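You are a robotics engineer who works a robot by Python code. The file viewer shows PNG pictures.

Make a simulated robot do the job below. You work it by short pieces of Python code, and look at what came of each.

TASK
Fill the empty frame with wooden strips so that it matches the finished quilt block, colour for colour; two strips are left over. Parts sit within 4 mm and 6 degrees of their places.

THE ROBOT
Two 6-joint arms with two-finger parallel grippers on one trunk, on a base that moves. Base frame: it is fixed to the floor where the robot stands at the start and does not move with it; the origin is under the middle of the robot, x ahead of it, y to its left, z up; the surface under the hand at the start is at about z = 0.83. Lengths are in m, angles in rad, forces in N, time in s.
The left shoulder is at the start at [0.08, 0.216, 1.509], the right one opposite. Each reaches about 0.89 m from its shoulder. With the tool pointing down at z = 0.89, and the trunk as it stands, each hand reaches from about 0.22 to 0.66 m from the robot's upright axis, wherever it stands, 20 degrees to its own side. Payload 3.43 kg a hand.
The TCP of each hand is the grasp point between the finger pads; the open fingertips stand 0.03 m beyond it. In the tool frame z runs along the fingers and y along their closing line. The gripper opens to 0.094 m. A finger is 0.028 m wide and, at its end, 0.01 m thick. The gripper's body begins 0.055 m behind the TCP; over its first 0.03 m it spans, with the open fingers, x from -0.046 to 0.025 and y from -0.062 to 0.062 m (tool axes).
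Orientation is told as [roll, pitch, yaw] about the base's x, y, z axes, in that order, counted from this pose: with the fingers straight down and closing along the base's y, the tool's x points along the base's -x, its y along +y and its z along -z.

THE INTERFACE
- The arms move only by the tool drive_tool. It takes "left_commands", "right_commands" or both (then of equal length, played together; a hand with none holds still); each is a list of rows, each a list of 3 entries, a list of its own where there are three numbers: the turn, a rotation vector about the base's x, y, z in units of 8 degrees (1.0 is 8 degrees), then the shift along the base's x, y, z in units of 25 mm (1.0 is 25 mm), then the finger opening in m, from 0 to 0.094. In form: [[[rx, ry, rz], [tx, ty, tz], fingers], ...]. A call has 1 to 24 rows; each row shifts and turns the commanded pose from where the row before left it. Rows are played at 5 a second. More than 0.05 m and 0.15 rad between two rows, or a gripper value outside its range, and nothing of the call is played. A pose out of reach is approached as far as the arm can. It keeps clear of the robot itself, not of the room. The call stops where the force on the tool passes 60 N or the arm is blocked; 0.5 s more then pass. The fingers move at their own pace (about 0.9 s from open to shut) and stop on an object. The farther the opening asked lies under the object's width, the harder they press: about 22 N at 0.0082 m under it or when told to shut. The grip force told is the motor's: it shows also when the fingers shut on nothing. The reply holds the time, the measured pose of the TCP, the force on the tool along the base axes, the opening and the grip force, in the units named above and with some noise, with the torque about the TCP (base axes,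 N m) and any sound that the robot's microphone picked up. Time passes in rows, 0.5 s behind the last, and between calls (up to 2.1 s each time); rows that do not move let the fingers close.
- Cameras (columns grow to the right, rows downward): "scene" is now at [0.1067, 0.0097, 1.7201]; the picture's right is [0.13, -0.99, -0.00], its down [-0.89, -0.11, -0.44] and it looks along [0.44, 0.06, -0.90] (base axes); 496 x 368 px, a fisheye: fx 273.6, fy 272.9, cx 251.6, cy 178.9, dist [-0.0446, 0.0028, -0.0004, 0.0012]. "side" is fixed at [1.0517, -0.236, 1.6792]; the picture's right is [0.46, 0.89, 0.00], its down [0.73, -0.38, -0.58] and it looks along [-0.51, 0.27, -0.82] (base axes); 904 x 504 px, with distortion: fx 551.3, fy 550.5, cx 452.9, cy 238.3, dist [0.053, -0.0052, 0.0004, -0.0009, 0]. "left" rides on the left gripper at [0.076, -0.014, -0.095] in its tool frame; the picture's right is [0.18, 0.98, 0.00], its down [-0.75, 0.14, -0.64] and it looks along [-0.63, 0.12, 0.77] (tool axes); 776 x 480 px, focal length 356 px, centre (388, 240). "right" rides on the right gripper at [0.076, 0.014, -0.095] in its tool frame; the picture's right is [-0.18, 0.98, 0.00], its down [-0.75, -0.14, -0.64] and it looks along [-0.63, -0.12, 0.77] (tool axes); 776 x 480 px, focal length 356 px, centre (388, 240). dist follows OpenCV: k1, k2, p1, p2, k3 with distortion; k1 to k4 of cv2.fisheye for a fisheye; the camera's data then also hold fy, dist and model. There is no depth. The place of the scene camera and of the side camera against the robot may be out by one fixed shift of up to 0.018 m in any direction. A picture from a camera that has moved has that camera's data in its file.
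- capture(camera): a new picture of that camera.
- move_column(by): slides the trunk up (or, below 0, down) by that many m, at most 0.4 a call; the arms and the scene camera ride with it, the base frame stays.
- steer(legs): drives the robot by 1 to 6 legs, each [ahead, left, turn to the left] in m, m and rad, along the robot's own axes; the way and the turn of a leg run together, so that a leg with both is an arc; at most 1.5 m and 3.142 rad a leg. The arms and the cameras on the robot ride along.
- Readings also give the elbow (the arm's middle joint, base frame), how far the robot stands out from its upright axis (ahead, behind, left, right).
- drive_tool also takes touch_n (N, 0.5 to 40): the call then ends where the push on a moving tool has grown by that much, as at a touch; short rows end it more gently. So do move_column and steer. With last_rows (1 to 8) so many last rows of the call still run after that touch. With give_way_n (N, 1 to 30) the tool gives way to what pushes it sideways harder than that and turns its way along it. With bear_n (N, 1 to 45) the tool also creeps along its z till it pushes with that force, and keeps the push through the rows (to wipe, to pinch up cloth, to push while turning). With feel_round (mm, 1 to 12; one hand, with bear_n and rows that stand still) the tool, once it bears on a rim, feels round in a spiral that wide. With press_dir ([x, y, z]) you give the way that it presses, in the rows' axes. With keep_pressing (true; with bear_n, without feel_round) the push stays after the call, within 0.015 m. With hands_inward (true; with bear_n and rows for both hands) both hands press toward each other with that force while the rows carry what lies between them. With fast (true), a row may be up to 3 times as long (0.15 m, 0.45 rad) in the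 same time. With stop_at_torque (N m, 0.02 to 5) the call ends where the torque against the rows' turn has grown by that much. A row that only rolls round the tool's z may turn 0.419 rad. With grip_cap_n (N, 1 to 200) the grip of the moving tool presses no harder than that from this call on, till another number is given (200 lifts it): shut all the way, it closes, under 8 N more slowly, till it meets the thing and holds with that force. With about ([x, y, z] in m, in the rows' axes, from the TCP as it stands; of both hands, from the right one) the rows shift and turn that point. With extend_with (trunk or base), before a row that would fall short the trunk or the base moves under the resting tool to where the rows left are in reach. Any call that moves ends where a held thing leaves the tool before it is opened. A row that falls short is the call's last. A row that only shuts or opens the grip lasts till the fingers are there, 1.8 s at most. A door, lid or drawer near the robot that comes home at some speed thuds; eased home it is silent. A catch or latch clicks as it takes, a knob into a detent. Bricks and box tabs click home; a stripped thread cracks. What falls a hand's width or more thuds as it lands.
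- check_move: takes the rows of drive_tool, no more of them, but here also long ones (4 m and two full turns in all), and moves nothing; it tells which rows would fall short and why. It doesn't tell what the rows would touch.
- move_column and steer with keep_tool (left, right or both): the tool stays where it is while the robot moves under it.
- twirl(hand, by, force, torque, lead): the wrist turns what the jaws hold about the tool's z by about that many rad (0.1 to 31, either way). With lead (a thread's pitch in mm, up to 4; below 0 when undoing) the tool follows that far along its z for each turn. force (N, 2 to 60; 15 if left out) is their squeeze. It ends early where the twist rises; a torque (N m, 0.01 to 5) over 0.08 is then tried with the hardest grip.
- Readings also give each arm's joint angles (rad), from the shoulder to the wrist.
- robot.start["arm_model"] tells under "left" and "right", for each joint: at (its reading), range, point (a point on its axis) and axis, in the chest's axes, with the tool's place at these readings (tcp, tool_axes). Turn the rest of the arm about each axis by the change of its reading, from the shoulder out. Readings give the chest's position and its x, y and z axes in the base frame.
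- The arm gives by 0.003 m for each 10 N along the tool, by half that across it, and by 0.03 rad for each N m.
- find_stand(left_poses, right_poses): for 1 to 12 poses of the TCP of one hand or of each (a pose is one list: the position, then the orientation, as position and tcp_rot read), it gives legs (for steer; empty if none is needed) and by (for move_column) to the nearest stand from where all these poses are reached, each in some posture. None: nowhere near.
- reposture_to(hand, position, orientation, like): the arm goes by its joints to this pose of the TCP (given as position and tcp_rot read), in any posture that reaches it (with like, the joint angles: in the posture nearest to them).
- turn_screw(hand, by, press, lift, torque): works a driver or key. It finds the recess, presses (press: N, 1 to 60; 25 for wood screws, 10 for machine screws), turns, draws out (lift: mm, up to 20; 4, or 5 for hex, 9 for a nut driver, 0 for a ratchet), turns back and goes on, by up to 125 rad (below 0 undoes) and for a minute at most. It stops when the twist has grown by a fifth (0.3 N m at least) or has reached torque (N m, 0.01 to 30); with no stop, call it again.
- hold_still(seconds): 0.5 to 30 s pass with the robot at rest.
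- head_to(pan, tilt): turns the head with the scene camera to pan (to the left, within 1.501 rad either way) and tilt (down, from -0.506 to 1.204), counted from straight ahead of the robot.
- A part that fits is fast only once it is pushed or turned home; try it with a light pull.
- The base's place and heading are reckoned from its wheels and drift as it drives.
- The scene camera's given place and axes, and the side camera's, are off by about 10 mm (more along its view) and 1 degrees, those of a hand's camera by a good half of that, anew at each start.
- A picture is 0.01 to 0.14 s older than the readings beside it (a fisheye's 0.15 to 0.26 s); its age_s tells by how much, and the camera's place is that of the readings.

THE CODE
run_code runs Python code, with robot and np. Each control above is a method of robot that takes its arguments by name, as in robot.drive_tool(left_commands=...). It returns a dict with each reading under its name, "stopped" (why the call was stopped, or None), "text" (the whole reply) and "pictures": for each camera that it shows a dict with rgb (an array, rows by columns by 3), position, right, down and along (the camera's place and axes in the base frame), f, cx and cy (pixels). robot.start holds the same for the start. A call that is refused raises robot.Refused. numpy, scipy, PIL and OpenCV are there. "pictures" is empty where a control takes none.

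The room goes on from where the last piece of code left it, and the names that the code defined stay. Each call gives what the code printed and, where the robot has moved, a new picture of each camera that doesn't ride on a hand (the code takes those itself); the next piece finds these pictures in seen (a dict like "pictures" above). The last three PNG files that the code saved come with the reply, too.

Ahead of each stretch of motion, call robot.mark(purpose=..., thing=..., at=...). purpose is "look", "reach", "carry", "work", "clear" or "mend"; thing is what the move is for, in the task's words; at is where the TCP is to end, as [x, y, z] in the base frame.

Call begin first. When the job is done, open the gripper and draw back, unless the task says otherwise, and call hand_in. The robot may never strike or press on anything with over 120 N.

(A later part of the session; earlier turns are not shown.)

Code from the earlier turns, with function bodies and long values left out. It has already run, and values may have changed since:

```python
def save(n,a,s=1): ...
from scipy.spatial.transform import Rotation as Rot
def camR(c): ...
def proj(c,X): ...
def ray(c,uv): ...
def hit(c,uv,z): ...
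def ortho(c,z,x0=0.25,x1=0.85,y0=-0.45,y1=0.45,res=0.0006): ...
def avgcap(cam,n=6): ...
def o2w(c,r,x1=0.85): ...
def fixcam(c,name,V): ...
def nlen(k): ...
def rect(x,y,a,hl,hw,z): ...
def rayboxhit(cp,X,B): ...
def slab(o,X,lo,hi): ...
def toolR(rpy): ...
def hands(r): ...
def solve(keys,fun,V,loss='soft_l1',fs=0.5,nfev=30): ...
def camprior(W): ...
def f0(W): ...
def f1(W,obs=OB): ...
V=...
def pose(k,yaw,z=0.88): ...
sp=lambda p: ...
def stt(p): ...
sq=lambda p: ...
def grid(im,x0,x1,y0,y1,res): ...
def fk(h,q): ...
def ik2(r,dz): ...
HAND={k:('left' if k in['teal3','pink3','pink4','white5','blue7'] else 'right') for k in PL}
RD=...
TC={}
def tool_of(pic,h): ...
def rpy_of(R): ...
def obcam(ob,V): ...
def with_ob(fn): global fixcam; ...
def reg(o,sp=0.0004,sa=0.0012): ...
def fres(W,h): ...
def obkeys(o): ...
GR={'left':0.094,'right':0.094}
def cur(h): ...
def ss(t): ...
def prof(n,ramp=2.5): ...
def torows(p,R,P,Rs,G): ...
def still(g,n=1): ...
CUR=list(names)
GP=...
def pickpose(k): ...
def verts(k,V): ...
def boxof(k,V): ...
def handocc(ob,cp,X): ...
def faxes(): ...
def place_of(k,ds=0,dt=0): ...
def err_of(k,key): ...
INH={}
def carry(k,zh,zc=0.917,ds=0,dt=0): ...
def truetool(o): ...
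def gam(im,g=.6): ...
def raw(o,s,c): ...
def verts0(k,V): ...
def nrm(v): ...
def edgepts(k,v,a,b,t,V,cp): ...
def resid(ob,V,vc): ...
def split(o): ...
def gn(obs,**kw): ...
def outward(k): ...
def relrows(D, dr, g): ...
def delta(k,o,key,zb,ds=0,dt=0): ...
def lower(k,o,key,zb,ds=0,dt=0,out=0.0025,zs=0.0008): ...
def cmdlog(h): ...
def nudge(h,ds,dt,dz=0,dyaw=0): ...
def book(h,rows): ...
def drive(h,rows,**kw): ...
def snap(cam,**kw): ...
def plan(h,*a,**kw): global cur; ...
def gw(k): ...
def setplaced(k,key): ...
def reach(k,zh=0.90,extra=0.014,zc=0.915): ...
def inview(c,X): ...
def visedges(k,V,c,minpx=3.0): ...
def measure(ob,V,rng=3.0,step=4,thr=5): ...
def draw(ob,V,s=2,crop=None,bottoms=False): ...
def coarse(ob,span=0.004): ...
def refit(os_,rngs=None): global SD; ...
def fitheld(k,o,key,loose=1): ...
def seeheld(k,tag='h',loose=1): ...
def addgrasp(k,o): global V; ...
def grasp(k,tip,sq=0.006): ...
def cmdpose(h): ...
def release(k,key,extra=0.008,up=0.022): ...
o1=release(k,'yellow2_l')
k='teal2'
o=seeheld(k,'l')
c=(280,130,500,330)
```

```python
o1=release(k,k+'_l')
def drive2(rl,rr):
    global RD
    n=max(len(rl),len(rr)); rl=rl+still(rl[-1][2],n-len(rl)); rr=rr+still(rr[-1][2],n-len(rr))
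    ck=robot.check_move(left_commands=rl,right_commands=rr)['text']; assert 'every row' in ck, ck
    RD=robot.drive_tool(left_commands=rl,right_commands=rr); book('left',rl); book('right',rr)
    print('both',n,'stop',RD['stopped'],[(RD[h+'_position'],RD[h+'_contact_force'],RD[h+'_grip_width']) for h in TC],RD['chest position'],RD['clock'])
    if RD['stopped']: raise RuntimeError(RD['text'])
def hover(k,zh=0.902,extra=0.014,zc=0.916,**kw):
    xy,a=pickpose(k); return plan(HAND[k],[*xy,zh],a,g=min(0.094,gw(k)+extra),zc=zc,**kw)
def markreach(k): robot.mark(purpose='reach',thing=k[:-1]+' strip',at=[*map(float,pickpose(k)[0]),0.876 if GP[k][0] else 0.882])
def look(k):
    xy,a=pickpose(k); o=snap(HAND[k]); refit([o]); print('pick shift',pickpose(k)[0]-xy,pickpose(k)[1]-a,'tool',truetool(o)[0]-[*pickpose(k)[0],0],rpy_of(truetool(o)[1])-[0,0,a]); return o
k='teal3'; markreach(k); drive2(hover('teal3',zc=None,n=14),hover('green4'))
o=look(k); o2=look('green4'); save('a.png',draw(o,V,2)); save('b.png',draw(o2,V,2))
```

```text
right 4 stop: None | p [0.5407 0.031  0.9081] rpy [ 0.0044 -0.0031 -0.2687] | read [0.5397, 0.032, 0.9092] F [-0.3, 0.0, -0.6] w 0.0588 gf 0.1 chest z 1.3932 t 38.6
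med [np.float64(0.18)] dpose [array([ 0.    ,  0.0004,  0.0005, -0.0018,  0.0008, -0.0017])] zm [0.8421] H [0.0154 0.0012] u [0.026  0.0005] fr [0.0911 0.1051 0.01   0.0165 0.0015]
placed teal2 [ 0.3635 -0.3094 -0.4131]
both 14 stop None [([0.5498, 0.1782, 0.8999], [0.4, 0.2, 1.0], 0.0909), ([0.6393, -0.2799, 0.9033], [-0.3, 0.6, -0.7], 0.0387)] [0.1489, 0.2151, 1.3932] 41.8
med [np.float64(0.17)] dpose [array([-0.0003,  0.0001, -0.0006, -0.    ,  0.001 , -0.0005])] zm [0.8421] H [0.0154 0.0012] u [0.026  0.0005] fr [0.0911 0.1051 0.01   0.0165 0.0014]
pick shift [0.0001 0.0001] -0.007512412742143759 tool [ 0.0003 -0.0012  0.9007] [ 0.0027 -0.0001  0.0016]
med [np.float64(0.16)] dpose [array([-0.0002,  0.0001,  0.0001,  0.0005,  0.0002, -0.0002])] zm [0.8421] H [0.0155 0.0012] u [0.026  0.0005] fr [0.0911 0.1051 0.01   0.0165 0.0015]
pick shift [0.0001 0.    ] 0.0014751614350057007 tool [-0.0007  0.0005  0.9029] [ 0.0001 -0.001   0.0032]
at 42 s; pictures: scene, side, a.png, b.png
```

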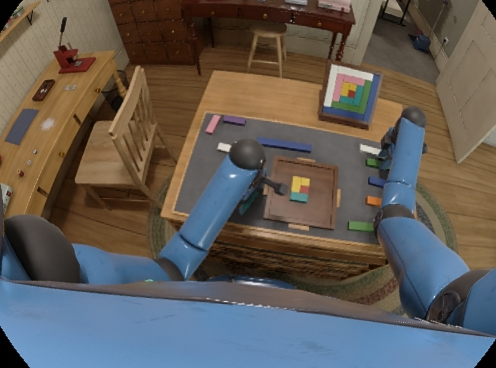

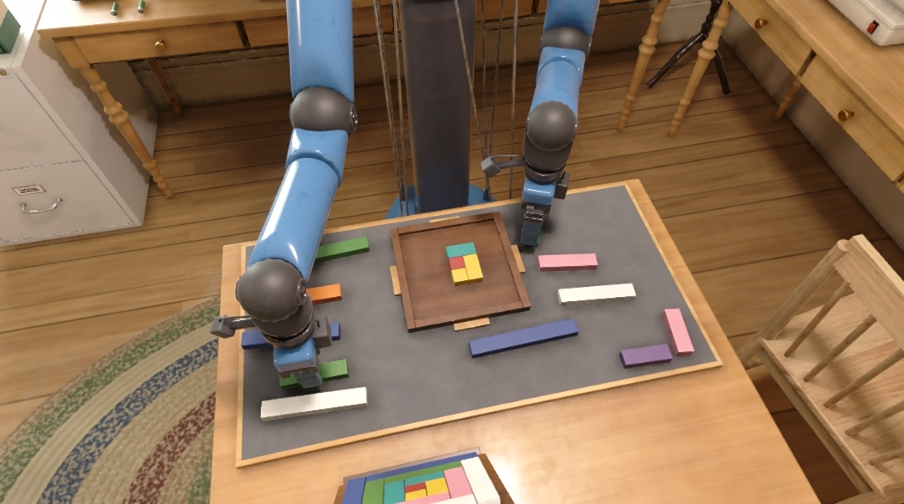

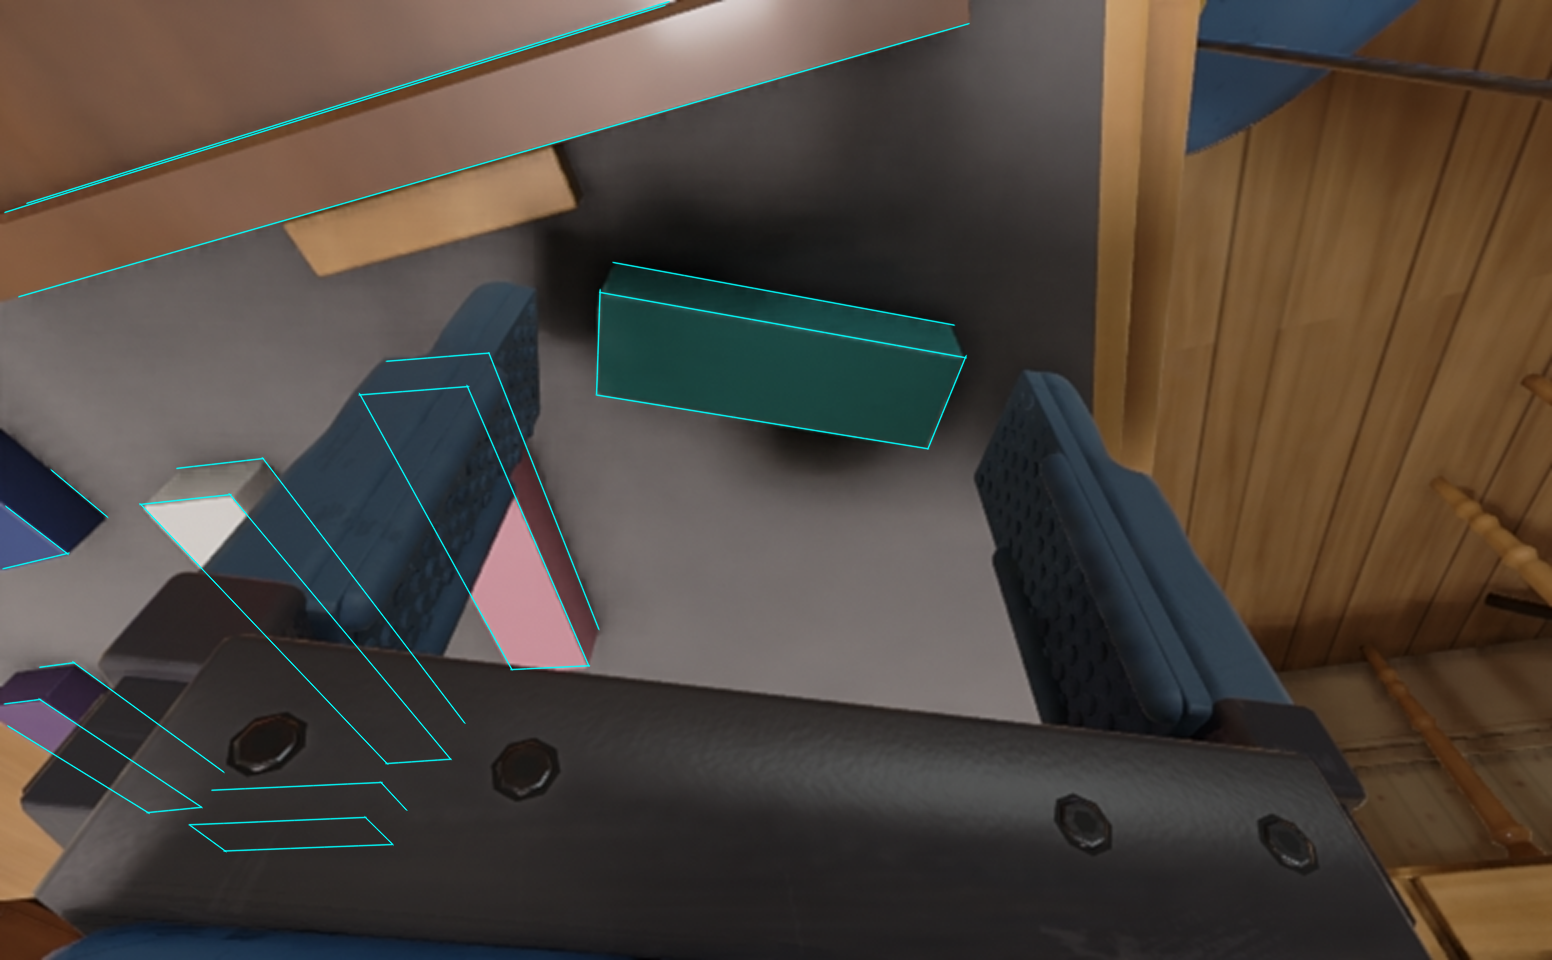

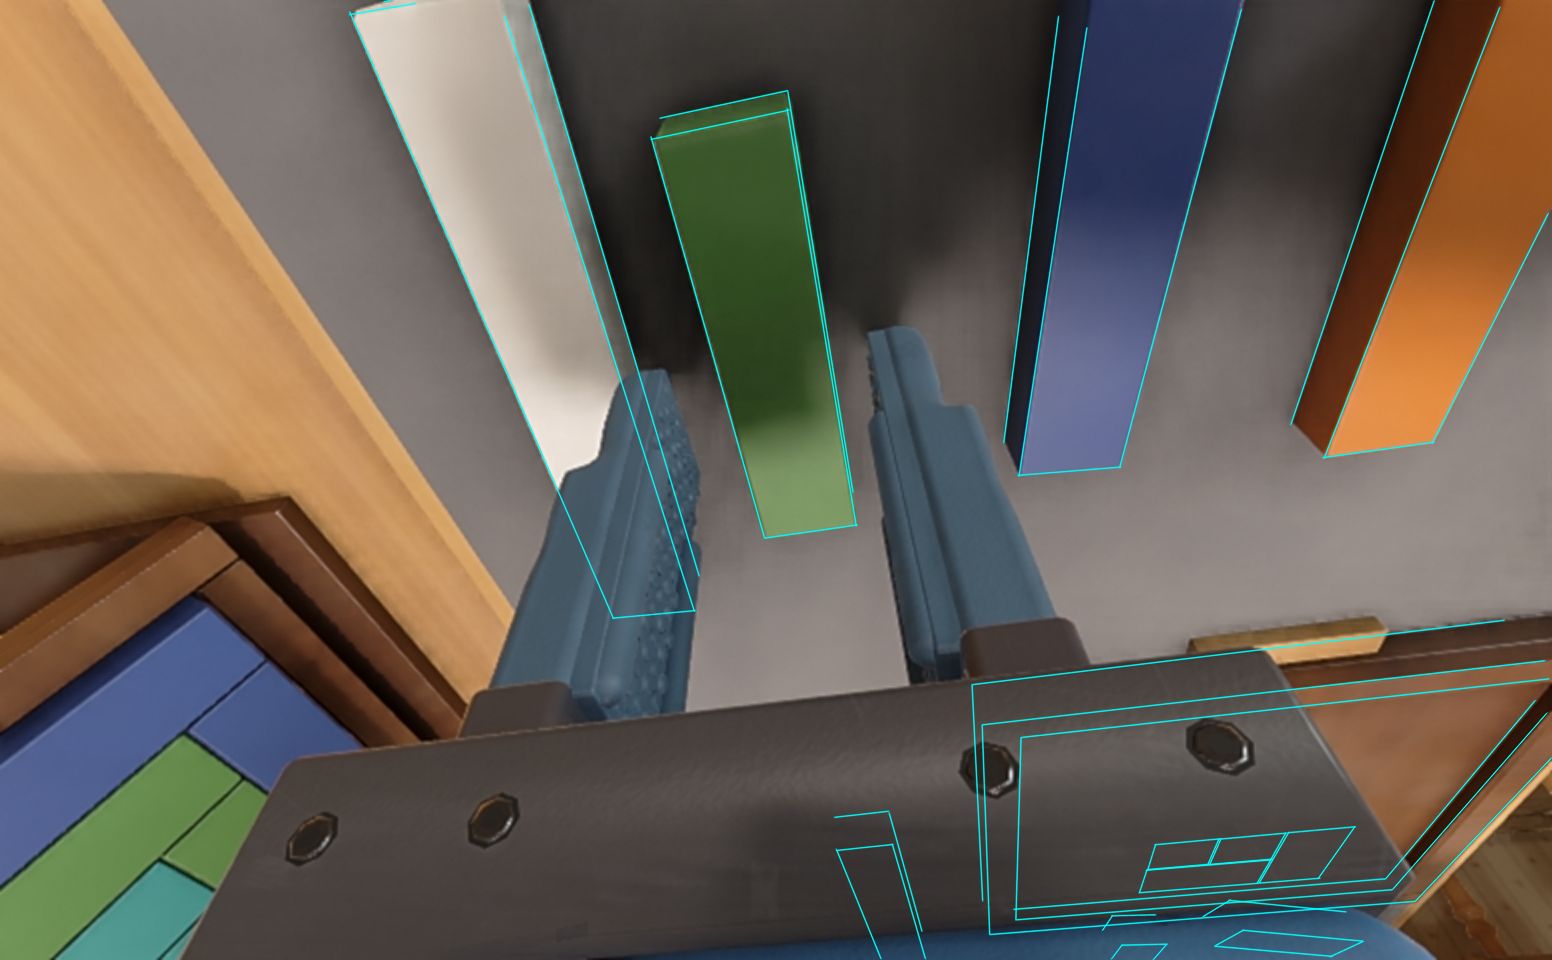

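```python
def clearance(k,g,extra_pts=None):
    xy,a=pickpose(k); R=Rot.from_euler('z',a).as_matrix()[:2,:2]; out={}
    S={q:np.vstack([np.linspace(verts(q,V)[i],verts(q,V)[(i+1)%4],60) for i in range(4)]) for q in CUR if q!=k}
    if extra_pts is not None: S['extra']=extra_pts
    for q,X in S.items():
        L=(X[:,:2]-xy)@R; d=np.hypot(np.clip(abs(L[:,0])-.014,0,None),np.clip(abs(L[:,1])-g/2-.01,0,None)).min()
        if d<0.02: out[q]=round(d*1e3,1)
    return out
cl=hit(obcam(o,V),np.array([(577,207),(320,275)])/2,0.852); cc=clearance(k,GR['left'],np.linspace(cl[0],cl[1],50)); print(cc)
for q in ['pink3','pink4','green4','green5','white5','white6','blue6','blue7']: print(q,clearance(q,gw(q)+0.014))
if min(cc.values())>2.5:
    og=grasp(k,0.0045); carry(k,0.908,zc=0.919,dt=-0.003); o=seeheld(k); save('b.png',draw(o,V,2)); cmdlog('left')
```

```text
{'pink4': np.float64(12.4), 'frame': np.float64(16.2), 'extra': np.float64(3.1)}
pink3 {'purple3': np.float64(13.9)}
pink4 {}
green4 {'white6': np.float64(4.3)}
green5 {}
white5 {}
white6 {'green4': np.float64(4.3)}
blue6 {}
blue7 {}
left 5 stop: None | p [0.5503 0.1789 0.8772] rpy [ 0.0013 -0.0002  0.8633] | read [0.5496, 0.1793, 0.8774] F [-0.7, 0.2, 0.9] w 0.0767 gf 12.7 chest z 1.3932 t 44.4
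med [np.float64(0.31)] dpose [array([-0.    , -0.0002, -0.0004, -0.0004,  0.0013, -0.0019])] zm [0.8421] H [0.0155 0.0013] u [0.026  0.0005] fr [0.0911 0.1051 0.0101 0.0166 0.0015]
in hand (array([-0.0039,  0.    ,  0.0269]), np.float64(1.5674932166647495)) moved [ 0.0011 -0.0005 -0.0043] tool err [ 0.0013 -0.0004  0.    ] [ 0.002   0.0009 -0.0013]
left 10 stop: None | p [ 0.5556 -0.02    0.9086] rpy [-0.0004  0.0032  1.2995] | read [0.5566, -0.0197, 0.9082] F [-0.5, 0.3, -0.4] w 0.0767 gf 13.6 chest z 1.3932 t 47.0
med [np.float64(0.17)] dpose [array([ 0.0001,  0.0004, -0.0004, -0.0001, -0.0003,  0.0009])] zm [0.842] H [0.0155 0.0013] u [0.026  0.0004] fr [0.0911 0.1051 0.0101 0.0166 0.0014]
held, as gripped: err [-2.0499 -2.2173 -0.2969] over floor 21.34 tilt [0.0023 0.0027]
held, as seen:    err [-2.0413 -2.1708 -0.2237] over floor 21.13 tilt [0.0224 0.0037]
o6 [784.9 246.5 998.6] [785.4 246.8 998.4] [-0.0017 -0.0011 -0.2138]
o24 [785.2 245.4 997.1] [785.6 245.5 997.6] [ 0.0024 -0.0004 -0.2123]
o26 [786.6 244.9 997. ] [786.6 245.4 997.5] [ 0.002   0.001  -0.2142]
o27 [784.8 246.5 997.2] [784.7 246.1 997.6] [-0.0007  0.0033 -0.2162]
at 47 s; pictures: scene, side, b.png
```

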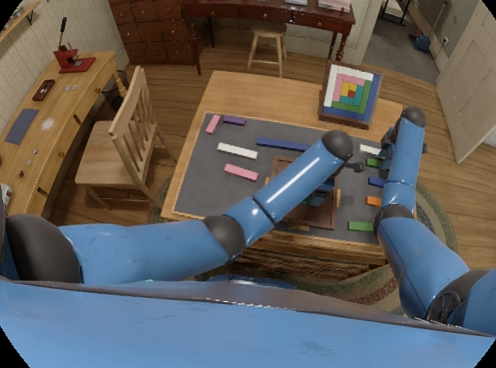

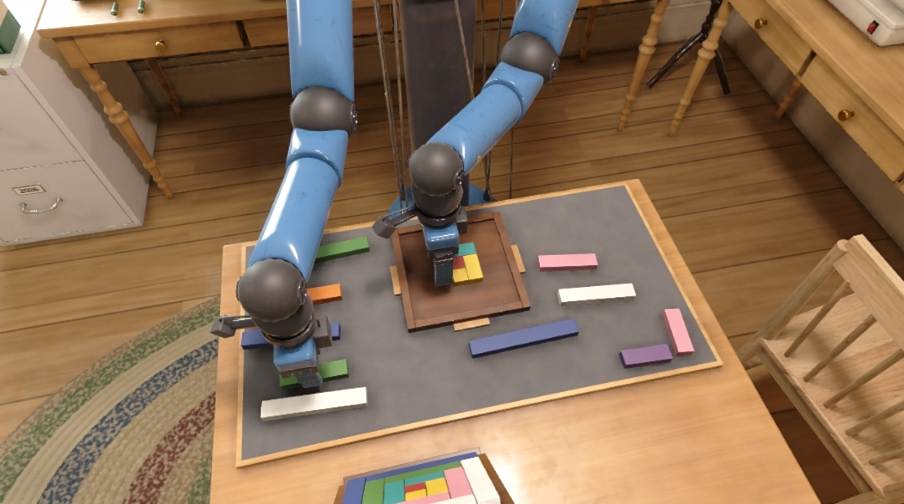

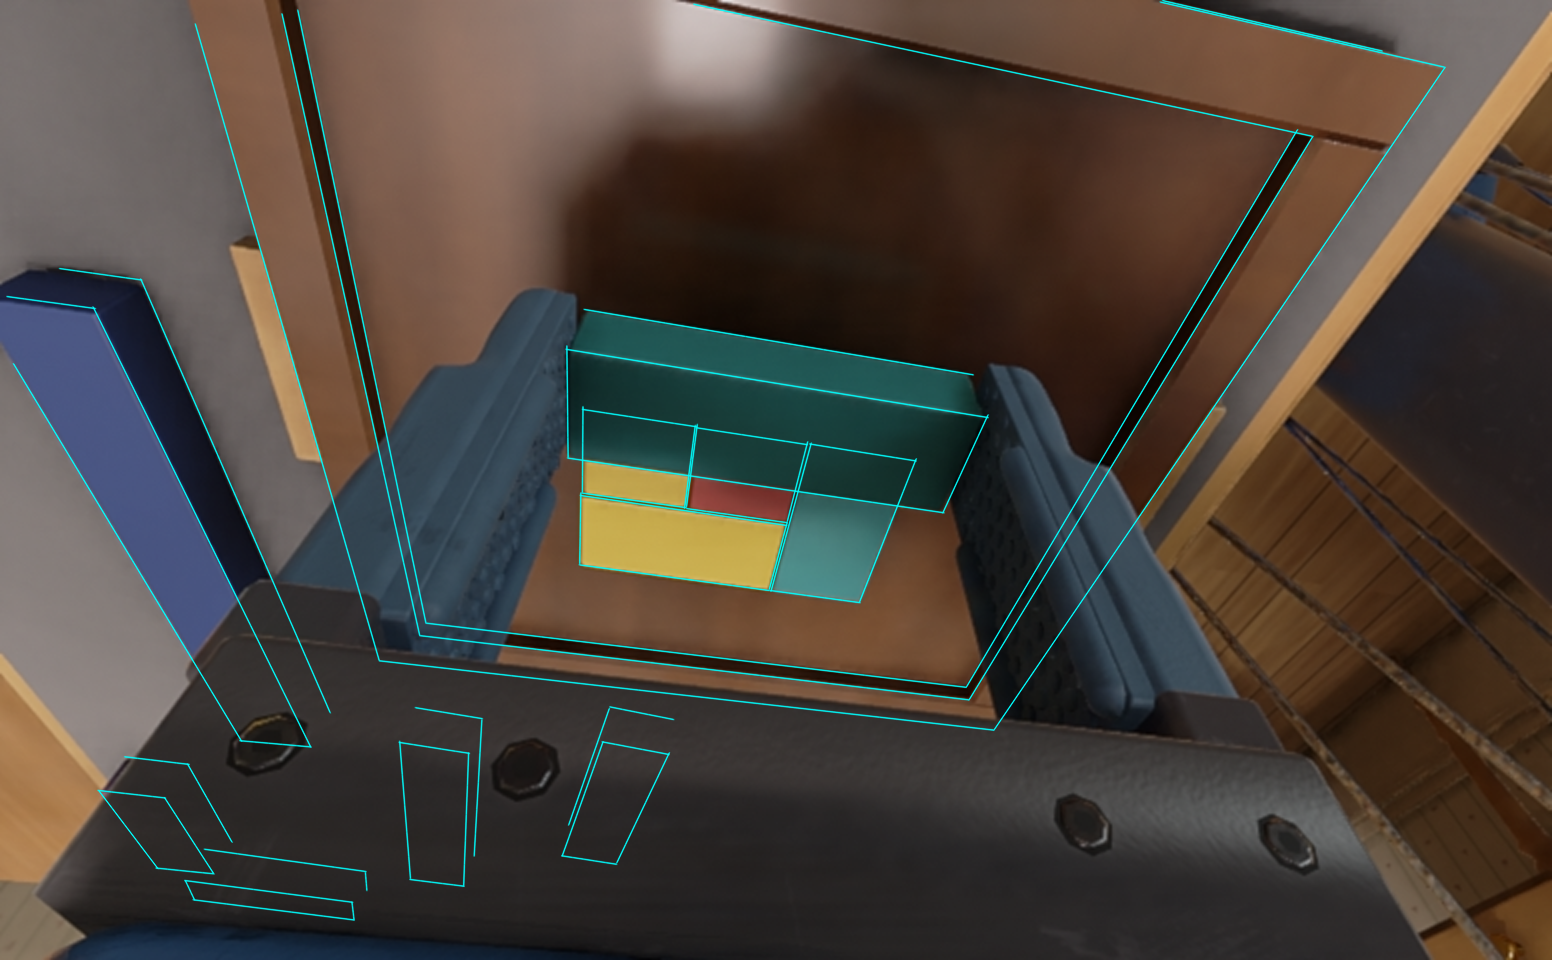

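```python
lower(k,o,k+'_h',0.0,ds=0.0003,dt=0.0015,out=0.004)
o=seeheld(k,'l'); o['contact']=True; c=(260,120,520,340); save('a.png',gam(np.hstack([draw(o,V,3,c),raw(o,3,c)]))); cmdlog('left')
```

```text
left 7 stop: None | p [ 0.5584 -0.0167  0.8888] rpy [-0.0058  0.0002  1.306 ] | read [0.5592, -0.0188, 0.8872] F [-0.4, -2.0, 1.5] w 0.0767 gf 13.4 chest z 1.3937 t 48.4
med [np.float64(0.18)] dpose [array([-0.0005, -0.0008, -0.0011, -0.0017, -0.0003,  0.0008])] zm [0.842] H [0.0156 0.0014] u [0.026  0.0004] fr [0.0911 0.1051 0.0102 0.0166 0.0014]
held, as gripped: err [-0.3874  0.1218  0.103 ] over floor 0.43 tilt [0.0008 0.0085]
held, as seen:    err [-0.4264  0.0914  0.1339] over floor 0.67 tilt [0.0107 0.0149]
o6 [784.9 246.5 998.7] [785.4 246.8 998.4] [-0.0017 -0.0013 -0.214 ]
o24 [785.3 245.5 997.3] [785.6 245.5 997.6] [ 0.0026 -0.0005 -0.2125]
o26 [786.7 245.  997.2] [786.6 245.4 997.5] [ 0.002   0.0008 -0.2144]
o27 [784.8 246.6 997.4] [784.7 246.1 997.6] [-0.0004  0.003  -0.2162]
o28 [783.7 245.6 997.6] [784.3 246.5 998.9] [-0.0065  0.0017 -0.2137]
at 48 s; pictures: scene, side, a.png
```

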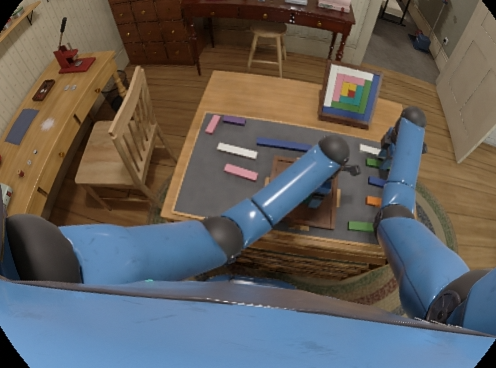

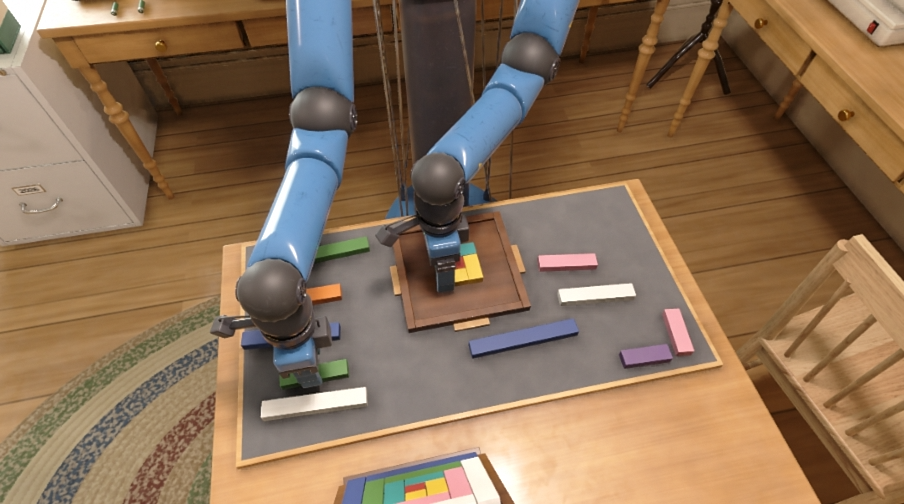

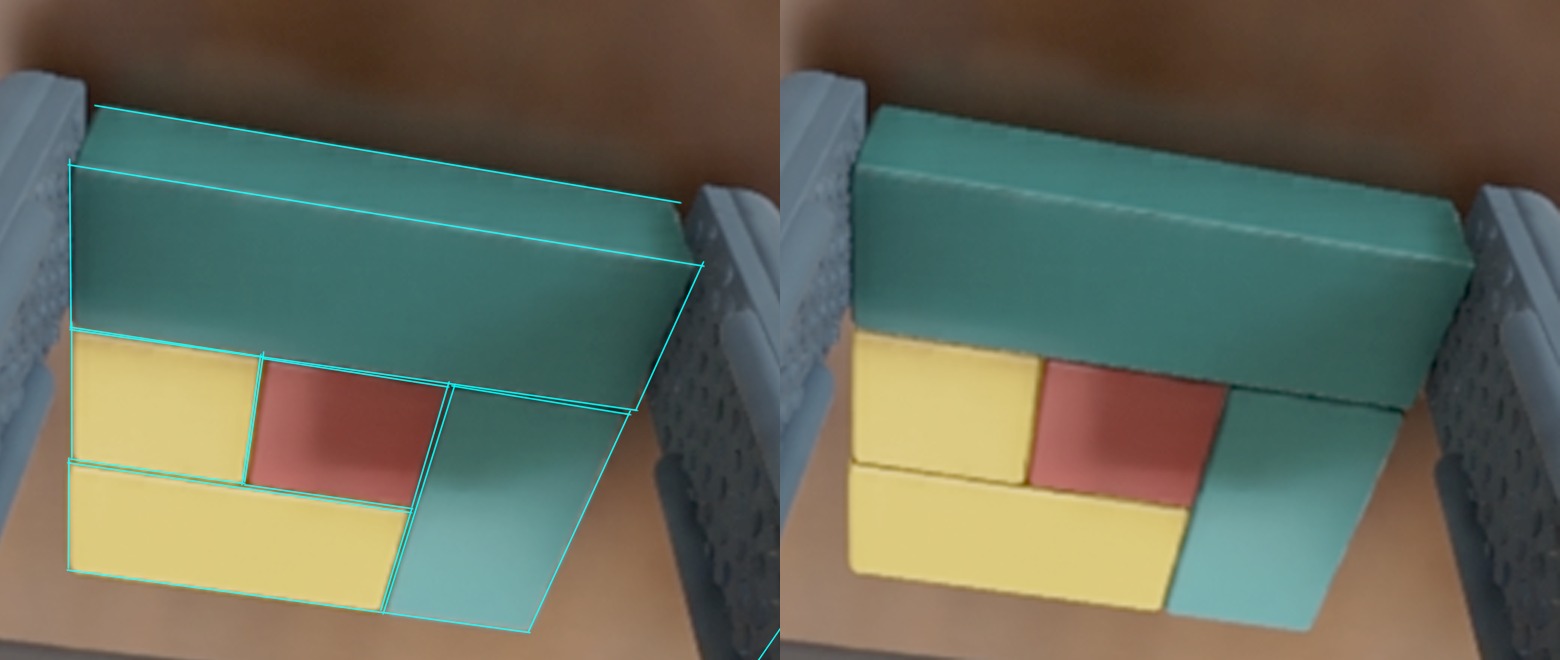

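```python
o1=release(k,k+'_l'); save('a.png',draw(o1,V,2))
k='pink3'; markreach(k); drive('left',hover(k)); o=look(k); save('b.png',draw(o,V,2)); print(clearance(k,GR['left']))
```

```text
left 4 stop: None | p [ 0.5575 -0.0174  0.909 ] rpy [-0.0081  0.0021  1.3071] | read [0.5592, -0.0173, 0.9087] F [1.1, 0.1, 1.0] w 0.0846 gf 0.1 chest z 1.3937 t 50.0
med [np.float64(0.23)] dpose [array([ 0.0009,  0.    , -0.    ,  0.0003,  0.0004, -0.0011])] zm [0.8421] H [0.0156 0.0014] u [0.026  0.0004] fr [0.0911 0.1051 0.0102 0.0166 0.0014]
placed teal3 [-0.2671  0.189   0.2143]
left 13 stop: None | p [0.8443 0.279  0.9028] rpy [0.0045 0.0002 1.1564] | read [0.8441, 0.2789, 0.9019] F [0.0, -0.7, 0.6] w 0.0909 gf 0.0 chest z 1.3937 t 53.2
med [np.float64(0.19)] dpose [array([-0.0009,  0.0002, -0.0005, -0.001 ,  0.0006,  0.0008])] zm [0.842] H [0.0156 0.0013] u [0.026  0.0004] fr [0.0911 0.1051 0.0102 0.0166 0.0014]
pick shift [0.0005 0.    ] -0.00037054948241865837 tool [-0.0005 -0.0009  0.9022] [0.0046 0.0013 0.0003]
{'purple3': np.float64(14.3)}
at 53 s; pictures: scene, side, a.png, b.png
```

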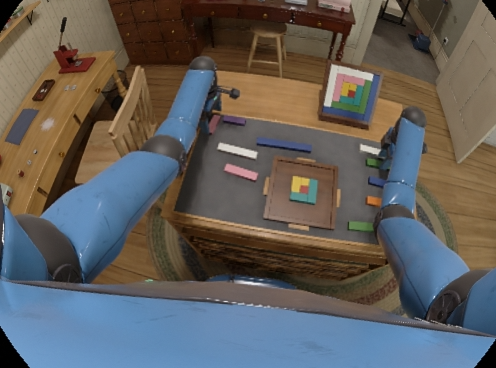

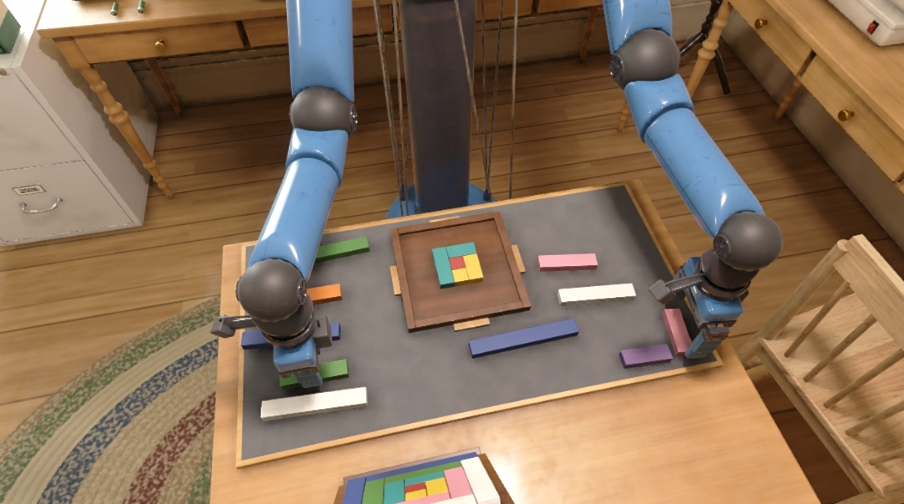

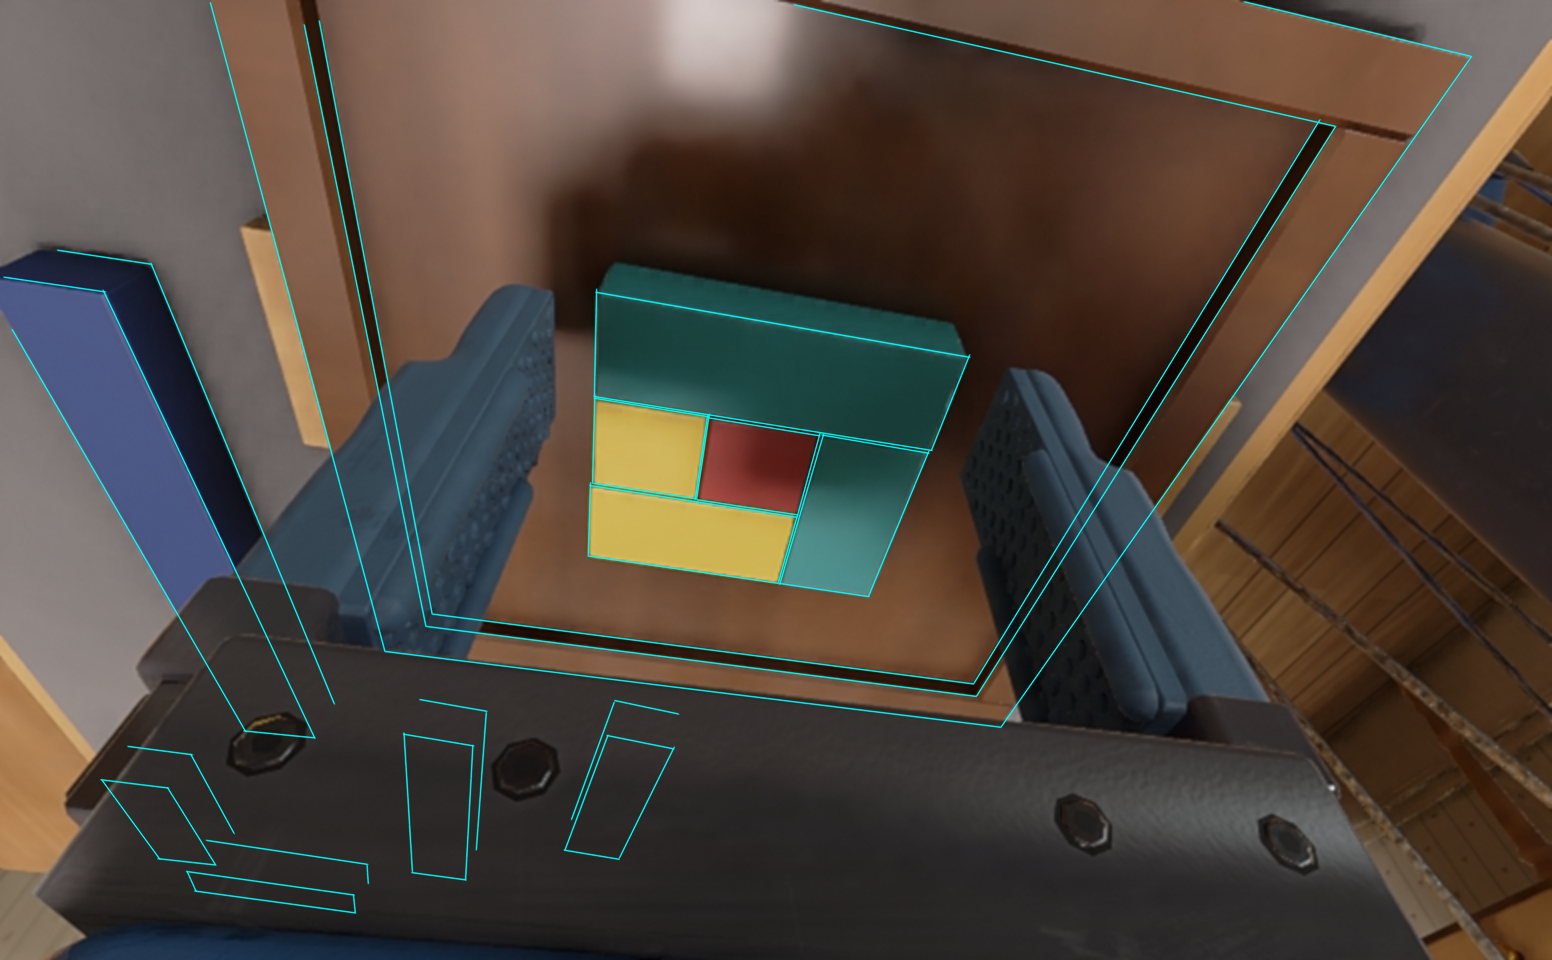

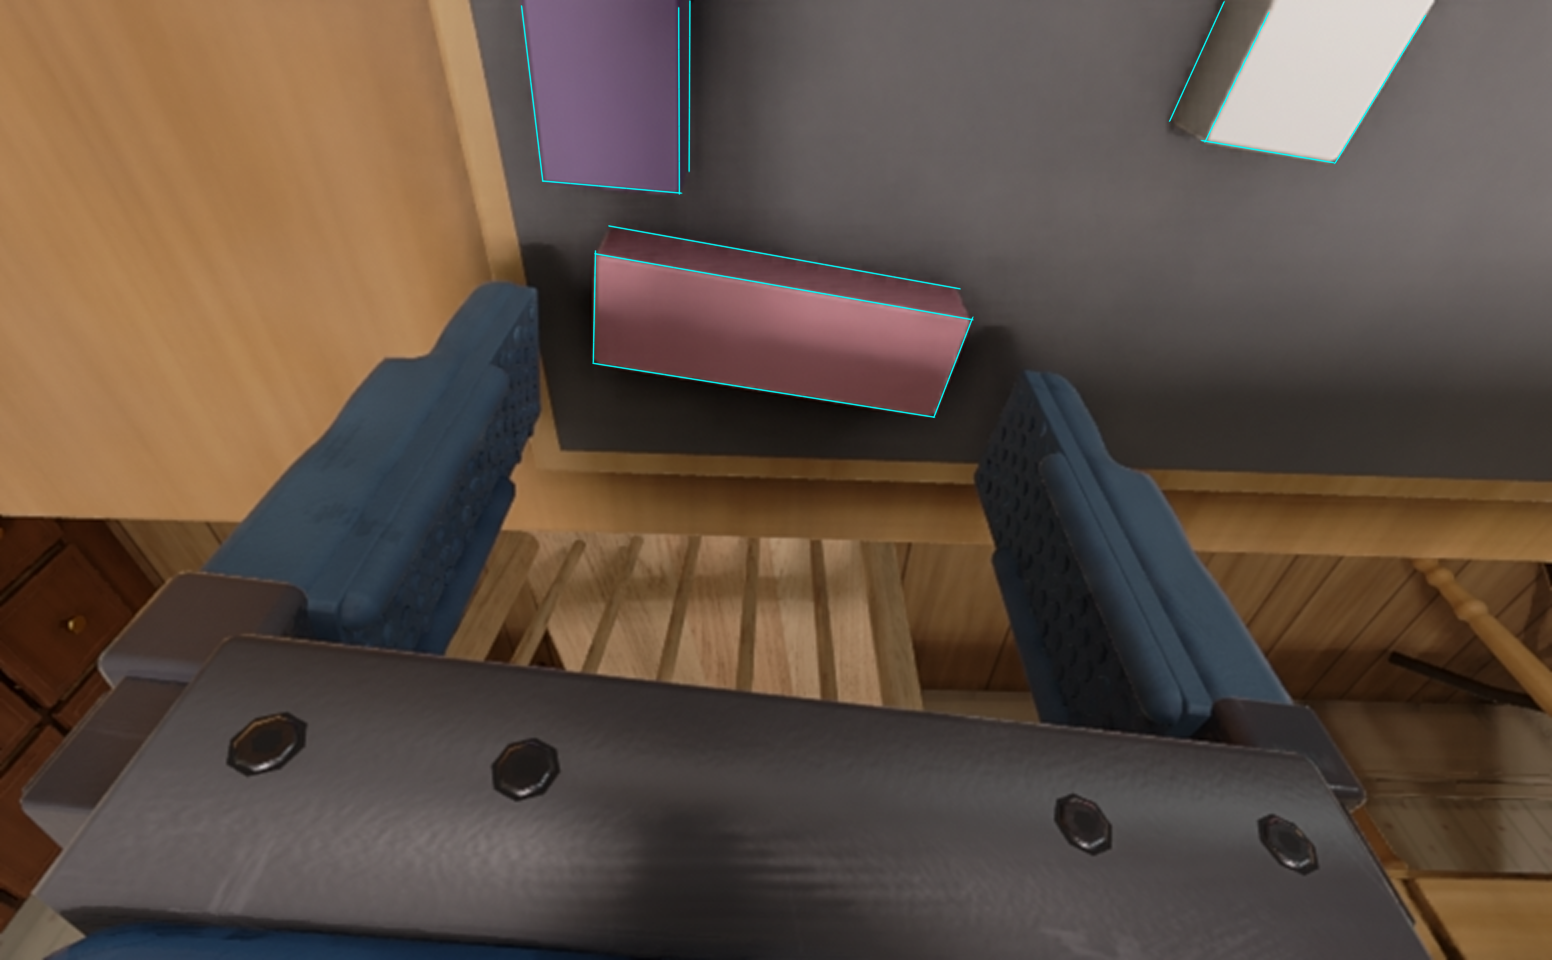

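```python
og=grasp(k,0.005); carry(k,0.909,zc=0.92,ds=0.002); o=seeheld(k); save('b.png',draw(o,V,2)); cmdlog('left')
```

```text
left 5 stop: None | p [0.8458 0.2806 0.878 ] rpy [ 0.0059 -0.0001  1.1575] | read [0.8455, 0.2794, 0.8777] F [1.3, 0.5, 0.6] w 0.0769 gf 13.0 chest z 1.3937 t 55.5
med [np.float64(0.22)] dpose [array([-0.0008, -0.0005,  0.0003, -0.0012, -0.0009, -0.0004])] zm [0.842] H [0.0155 0.0013] u [0.026  0.0005] fr [0.0911 0.1052 0.0102 0.0166 0.0014]
in hand (array([0.0042, 0.    , 0.0284]), np.float64(-1.5708479886304627)) moved [ 0.001  -0.0004  0.0005] tool err [ 0.0013 -0.0001  0.001 ] [0.0046 0.0007 0.0007]
left 15 stop: None | p [ 0.6224 -0.0043  0.9081] rpy [-0.006  -0.0088 -0.2715] | read [0.6223, -0.0043, 0.9062] F [0.2, -0.4, -0.5] w 0.0769 gf 13.1 chest z 1.3937 t 59.1
med [np.float64(0.18)] dpose [array([-0.0003,  0.0002, -0.001 ,  0.0007, -0.0001, -0.0011])] zm [0.842] H [0.0156 0.0013] u [0.026  0.0004] fr [0.0911 0.1052 0.0102 0.0166 0.0014]
held, as gripped: err [ 1.8823  0.2294 -0.2218] over floor 18.53 tilt [ 0.0093 -0.0099]
held, as seen:    err [ 1.5633  0.2832 -0.2085] over floor 19.00 tilt [-0.0045 -0.0102]
o6 [785.2 246.6 998.9] [785.4 246.8 998.4] [-0.0014 -0.0016 -0.2138]
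o24 [785.4 245.6 997.4] [785.6 245.5 997.6] [ 0.0026 -0.0006 -0.2123]
o26 [786.7 245.1 997.3] [786.6 245.4 997.5] [ 0.002   0.0007 -0.2142]
o27 [784.9 246.6 997.6] [784.7 246.1 997.6] [-0.0005  0.0028 -0.2159]
o28 [783.8 245.5 997.8] [784.3 246.5 998.9] [-0.0061  0.0015 -0.2134]
o29 [784.4 245.8 997.2] [783.3 245.8 997.1] [-0.0075  0.0017 -0.2143]
o30 [784.5 245.1 997.4] [785.3 244.8 997.9] [ 0.0044  0.0012 -0.2142]
o31 [785.7 244.9 998.4] [786.3 245.6 998.1] [ 0.0046  0.0007 -0.2135]
o32 [785.6 245.3 996.4] [785.8 245.1 997.4] [-0.0053 -0.0087 -0.2171]
at 59 s; pictures: scene, side, b.png
```

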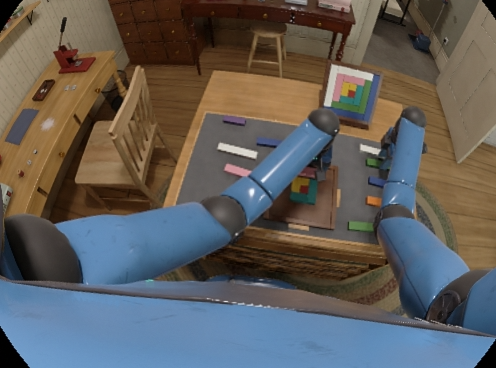

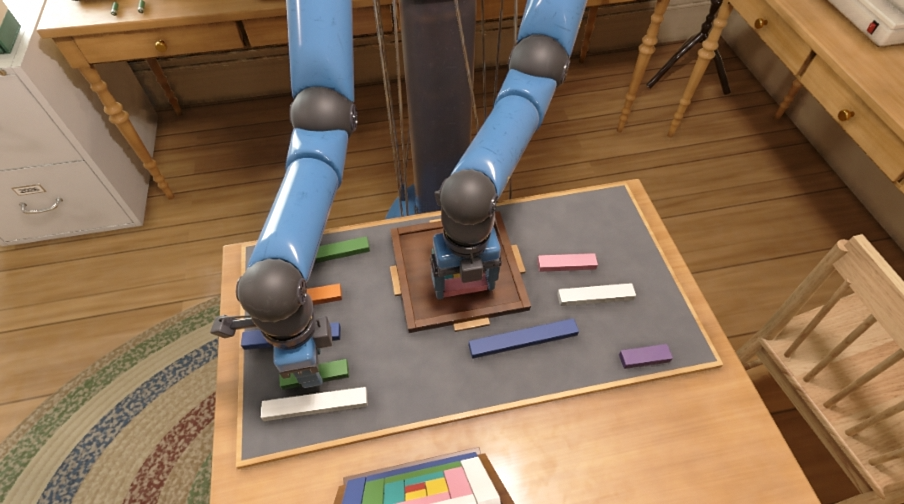

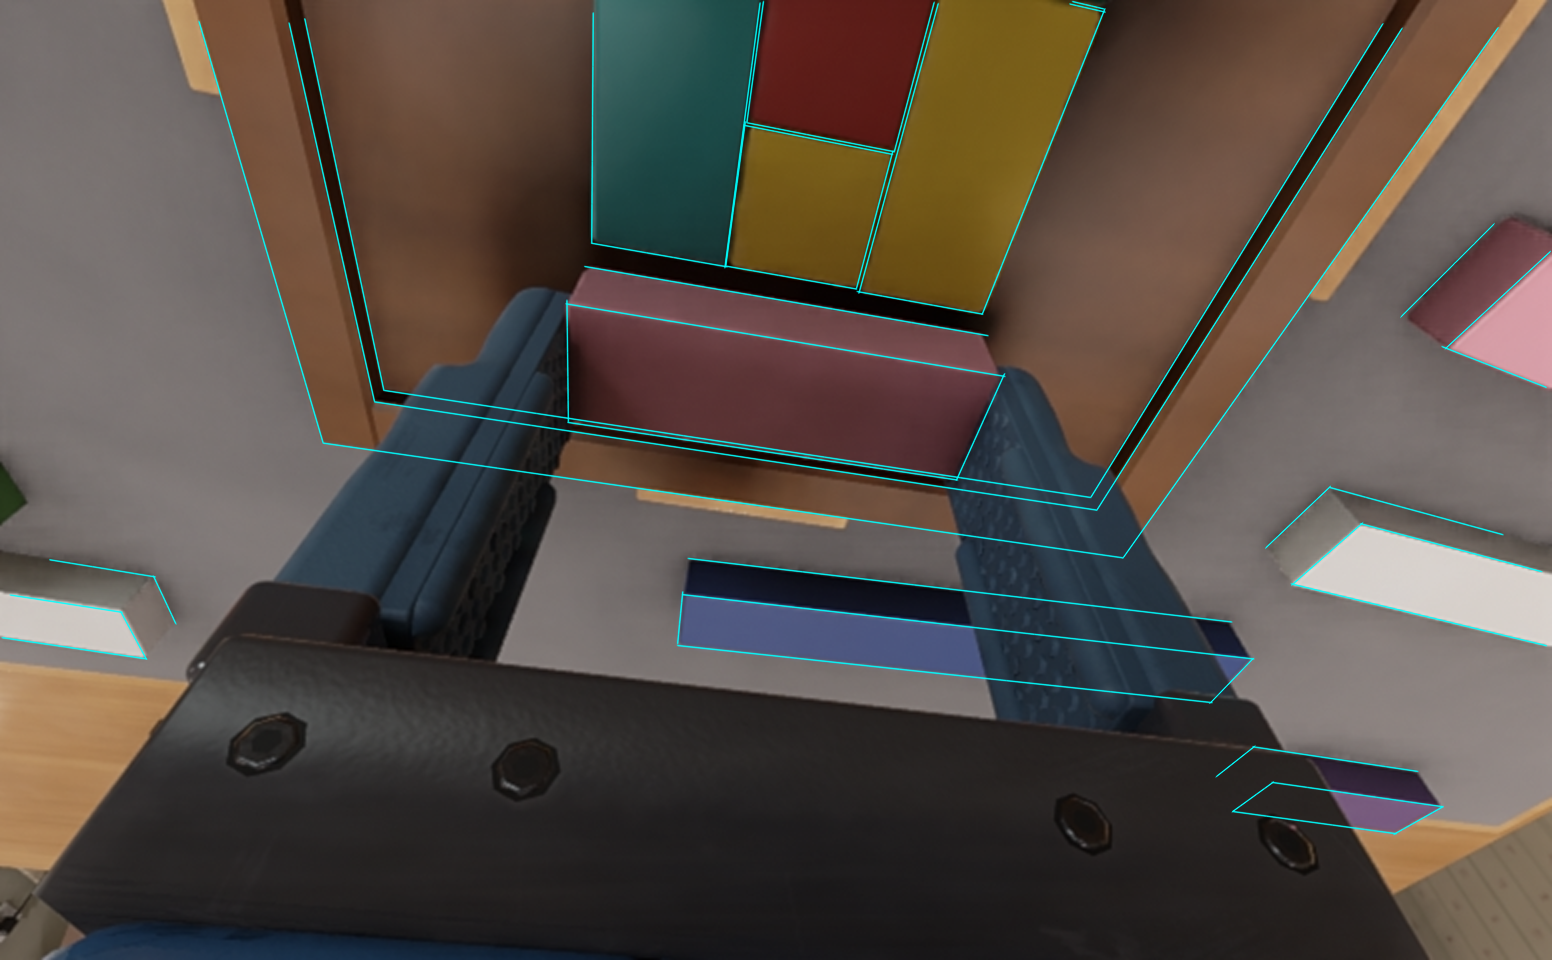

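```python
def delta(k,o,key,zb,ds=0,dt=0,gain=0.7):
    xy,an=place_of(k,ds,dt); p,R=truetool(o); dyaw=-np.radians(err_of(k,key)[2])
    dr=np.cross((R@INH[k][2])[:,2],[0,0,1.])*gain+[0,0,dyaw]
    c=V[key][[0,1,3]]; c2=p+Rot.from_rotvec(dr).apply(c-p)
    return np.r_[xy,V['zm'][0]+V['fr'][2]+V['H'][0]/2+zb]-c2,dr
lower(k,o,k+'_h',0.0,ds=-0.0018,dt=-0.0002,out=0.004)
o=seeheld(k,'l'); o['contact']=True; c=(260,60,520,280); save('a.png',gam(np.hstack([draw(o,V,3,c),raw(o,3,c)])))
```

```text
left 7 stop: None | p [ 0.6199 -0.0047  0.8888] rpy [ 0.0015  0.0022 -0.2612] | read [0.6201, -0.0036, 0.889] F [2.0, 0.2, 0.4] w 0.0769 gf 12.9 chest z 1.3937 t 60.6
med [np.float64(0.2)] dpose [array([ 0.0001,  0.0007, -0.0001,  0.0014,  0.0002, -0.0007])] zm [0.842] H [0.0156 0.0013] u [0.026  0.0004] fr [0.0911 0.1052 0.0102 0.0166 0.0014]
held, as gripped: err [-0.5075  0.0428  0.3982] over floor 0.16 tilt [-0.0021 -0.0019]
held, as seen:    err [-0.555   0.0438  0.433 ] over floor 0.21 tilt [ 0.0022 -0.0023]
at 61 s; pictures: scene, side, a.png
```

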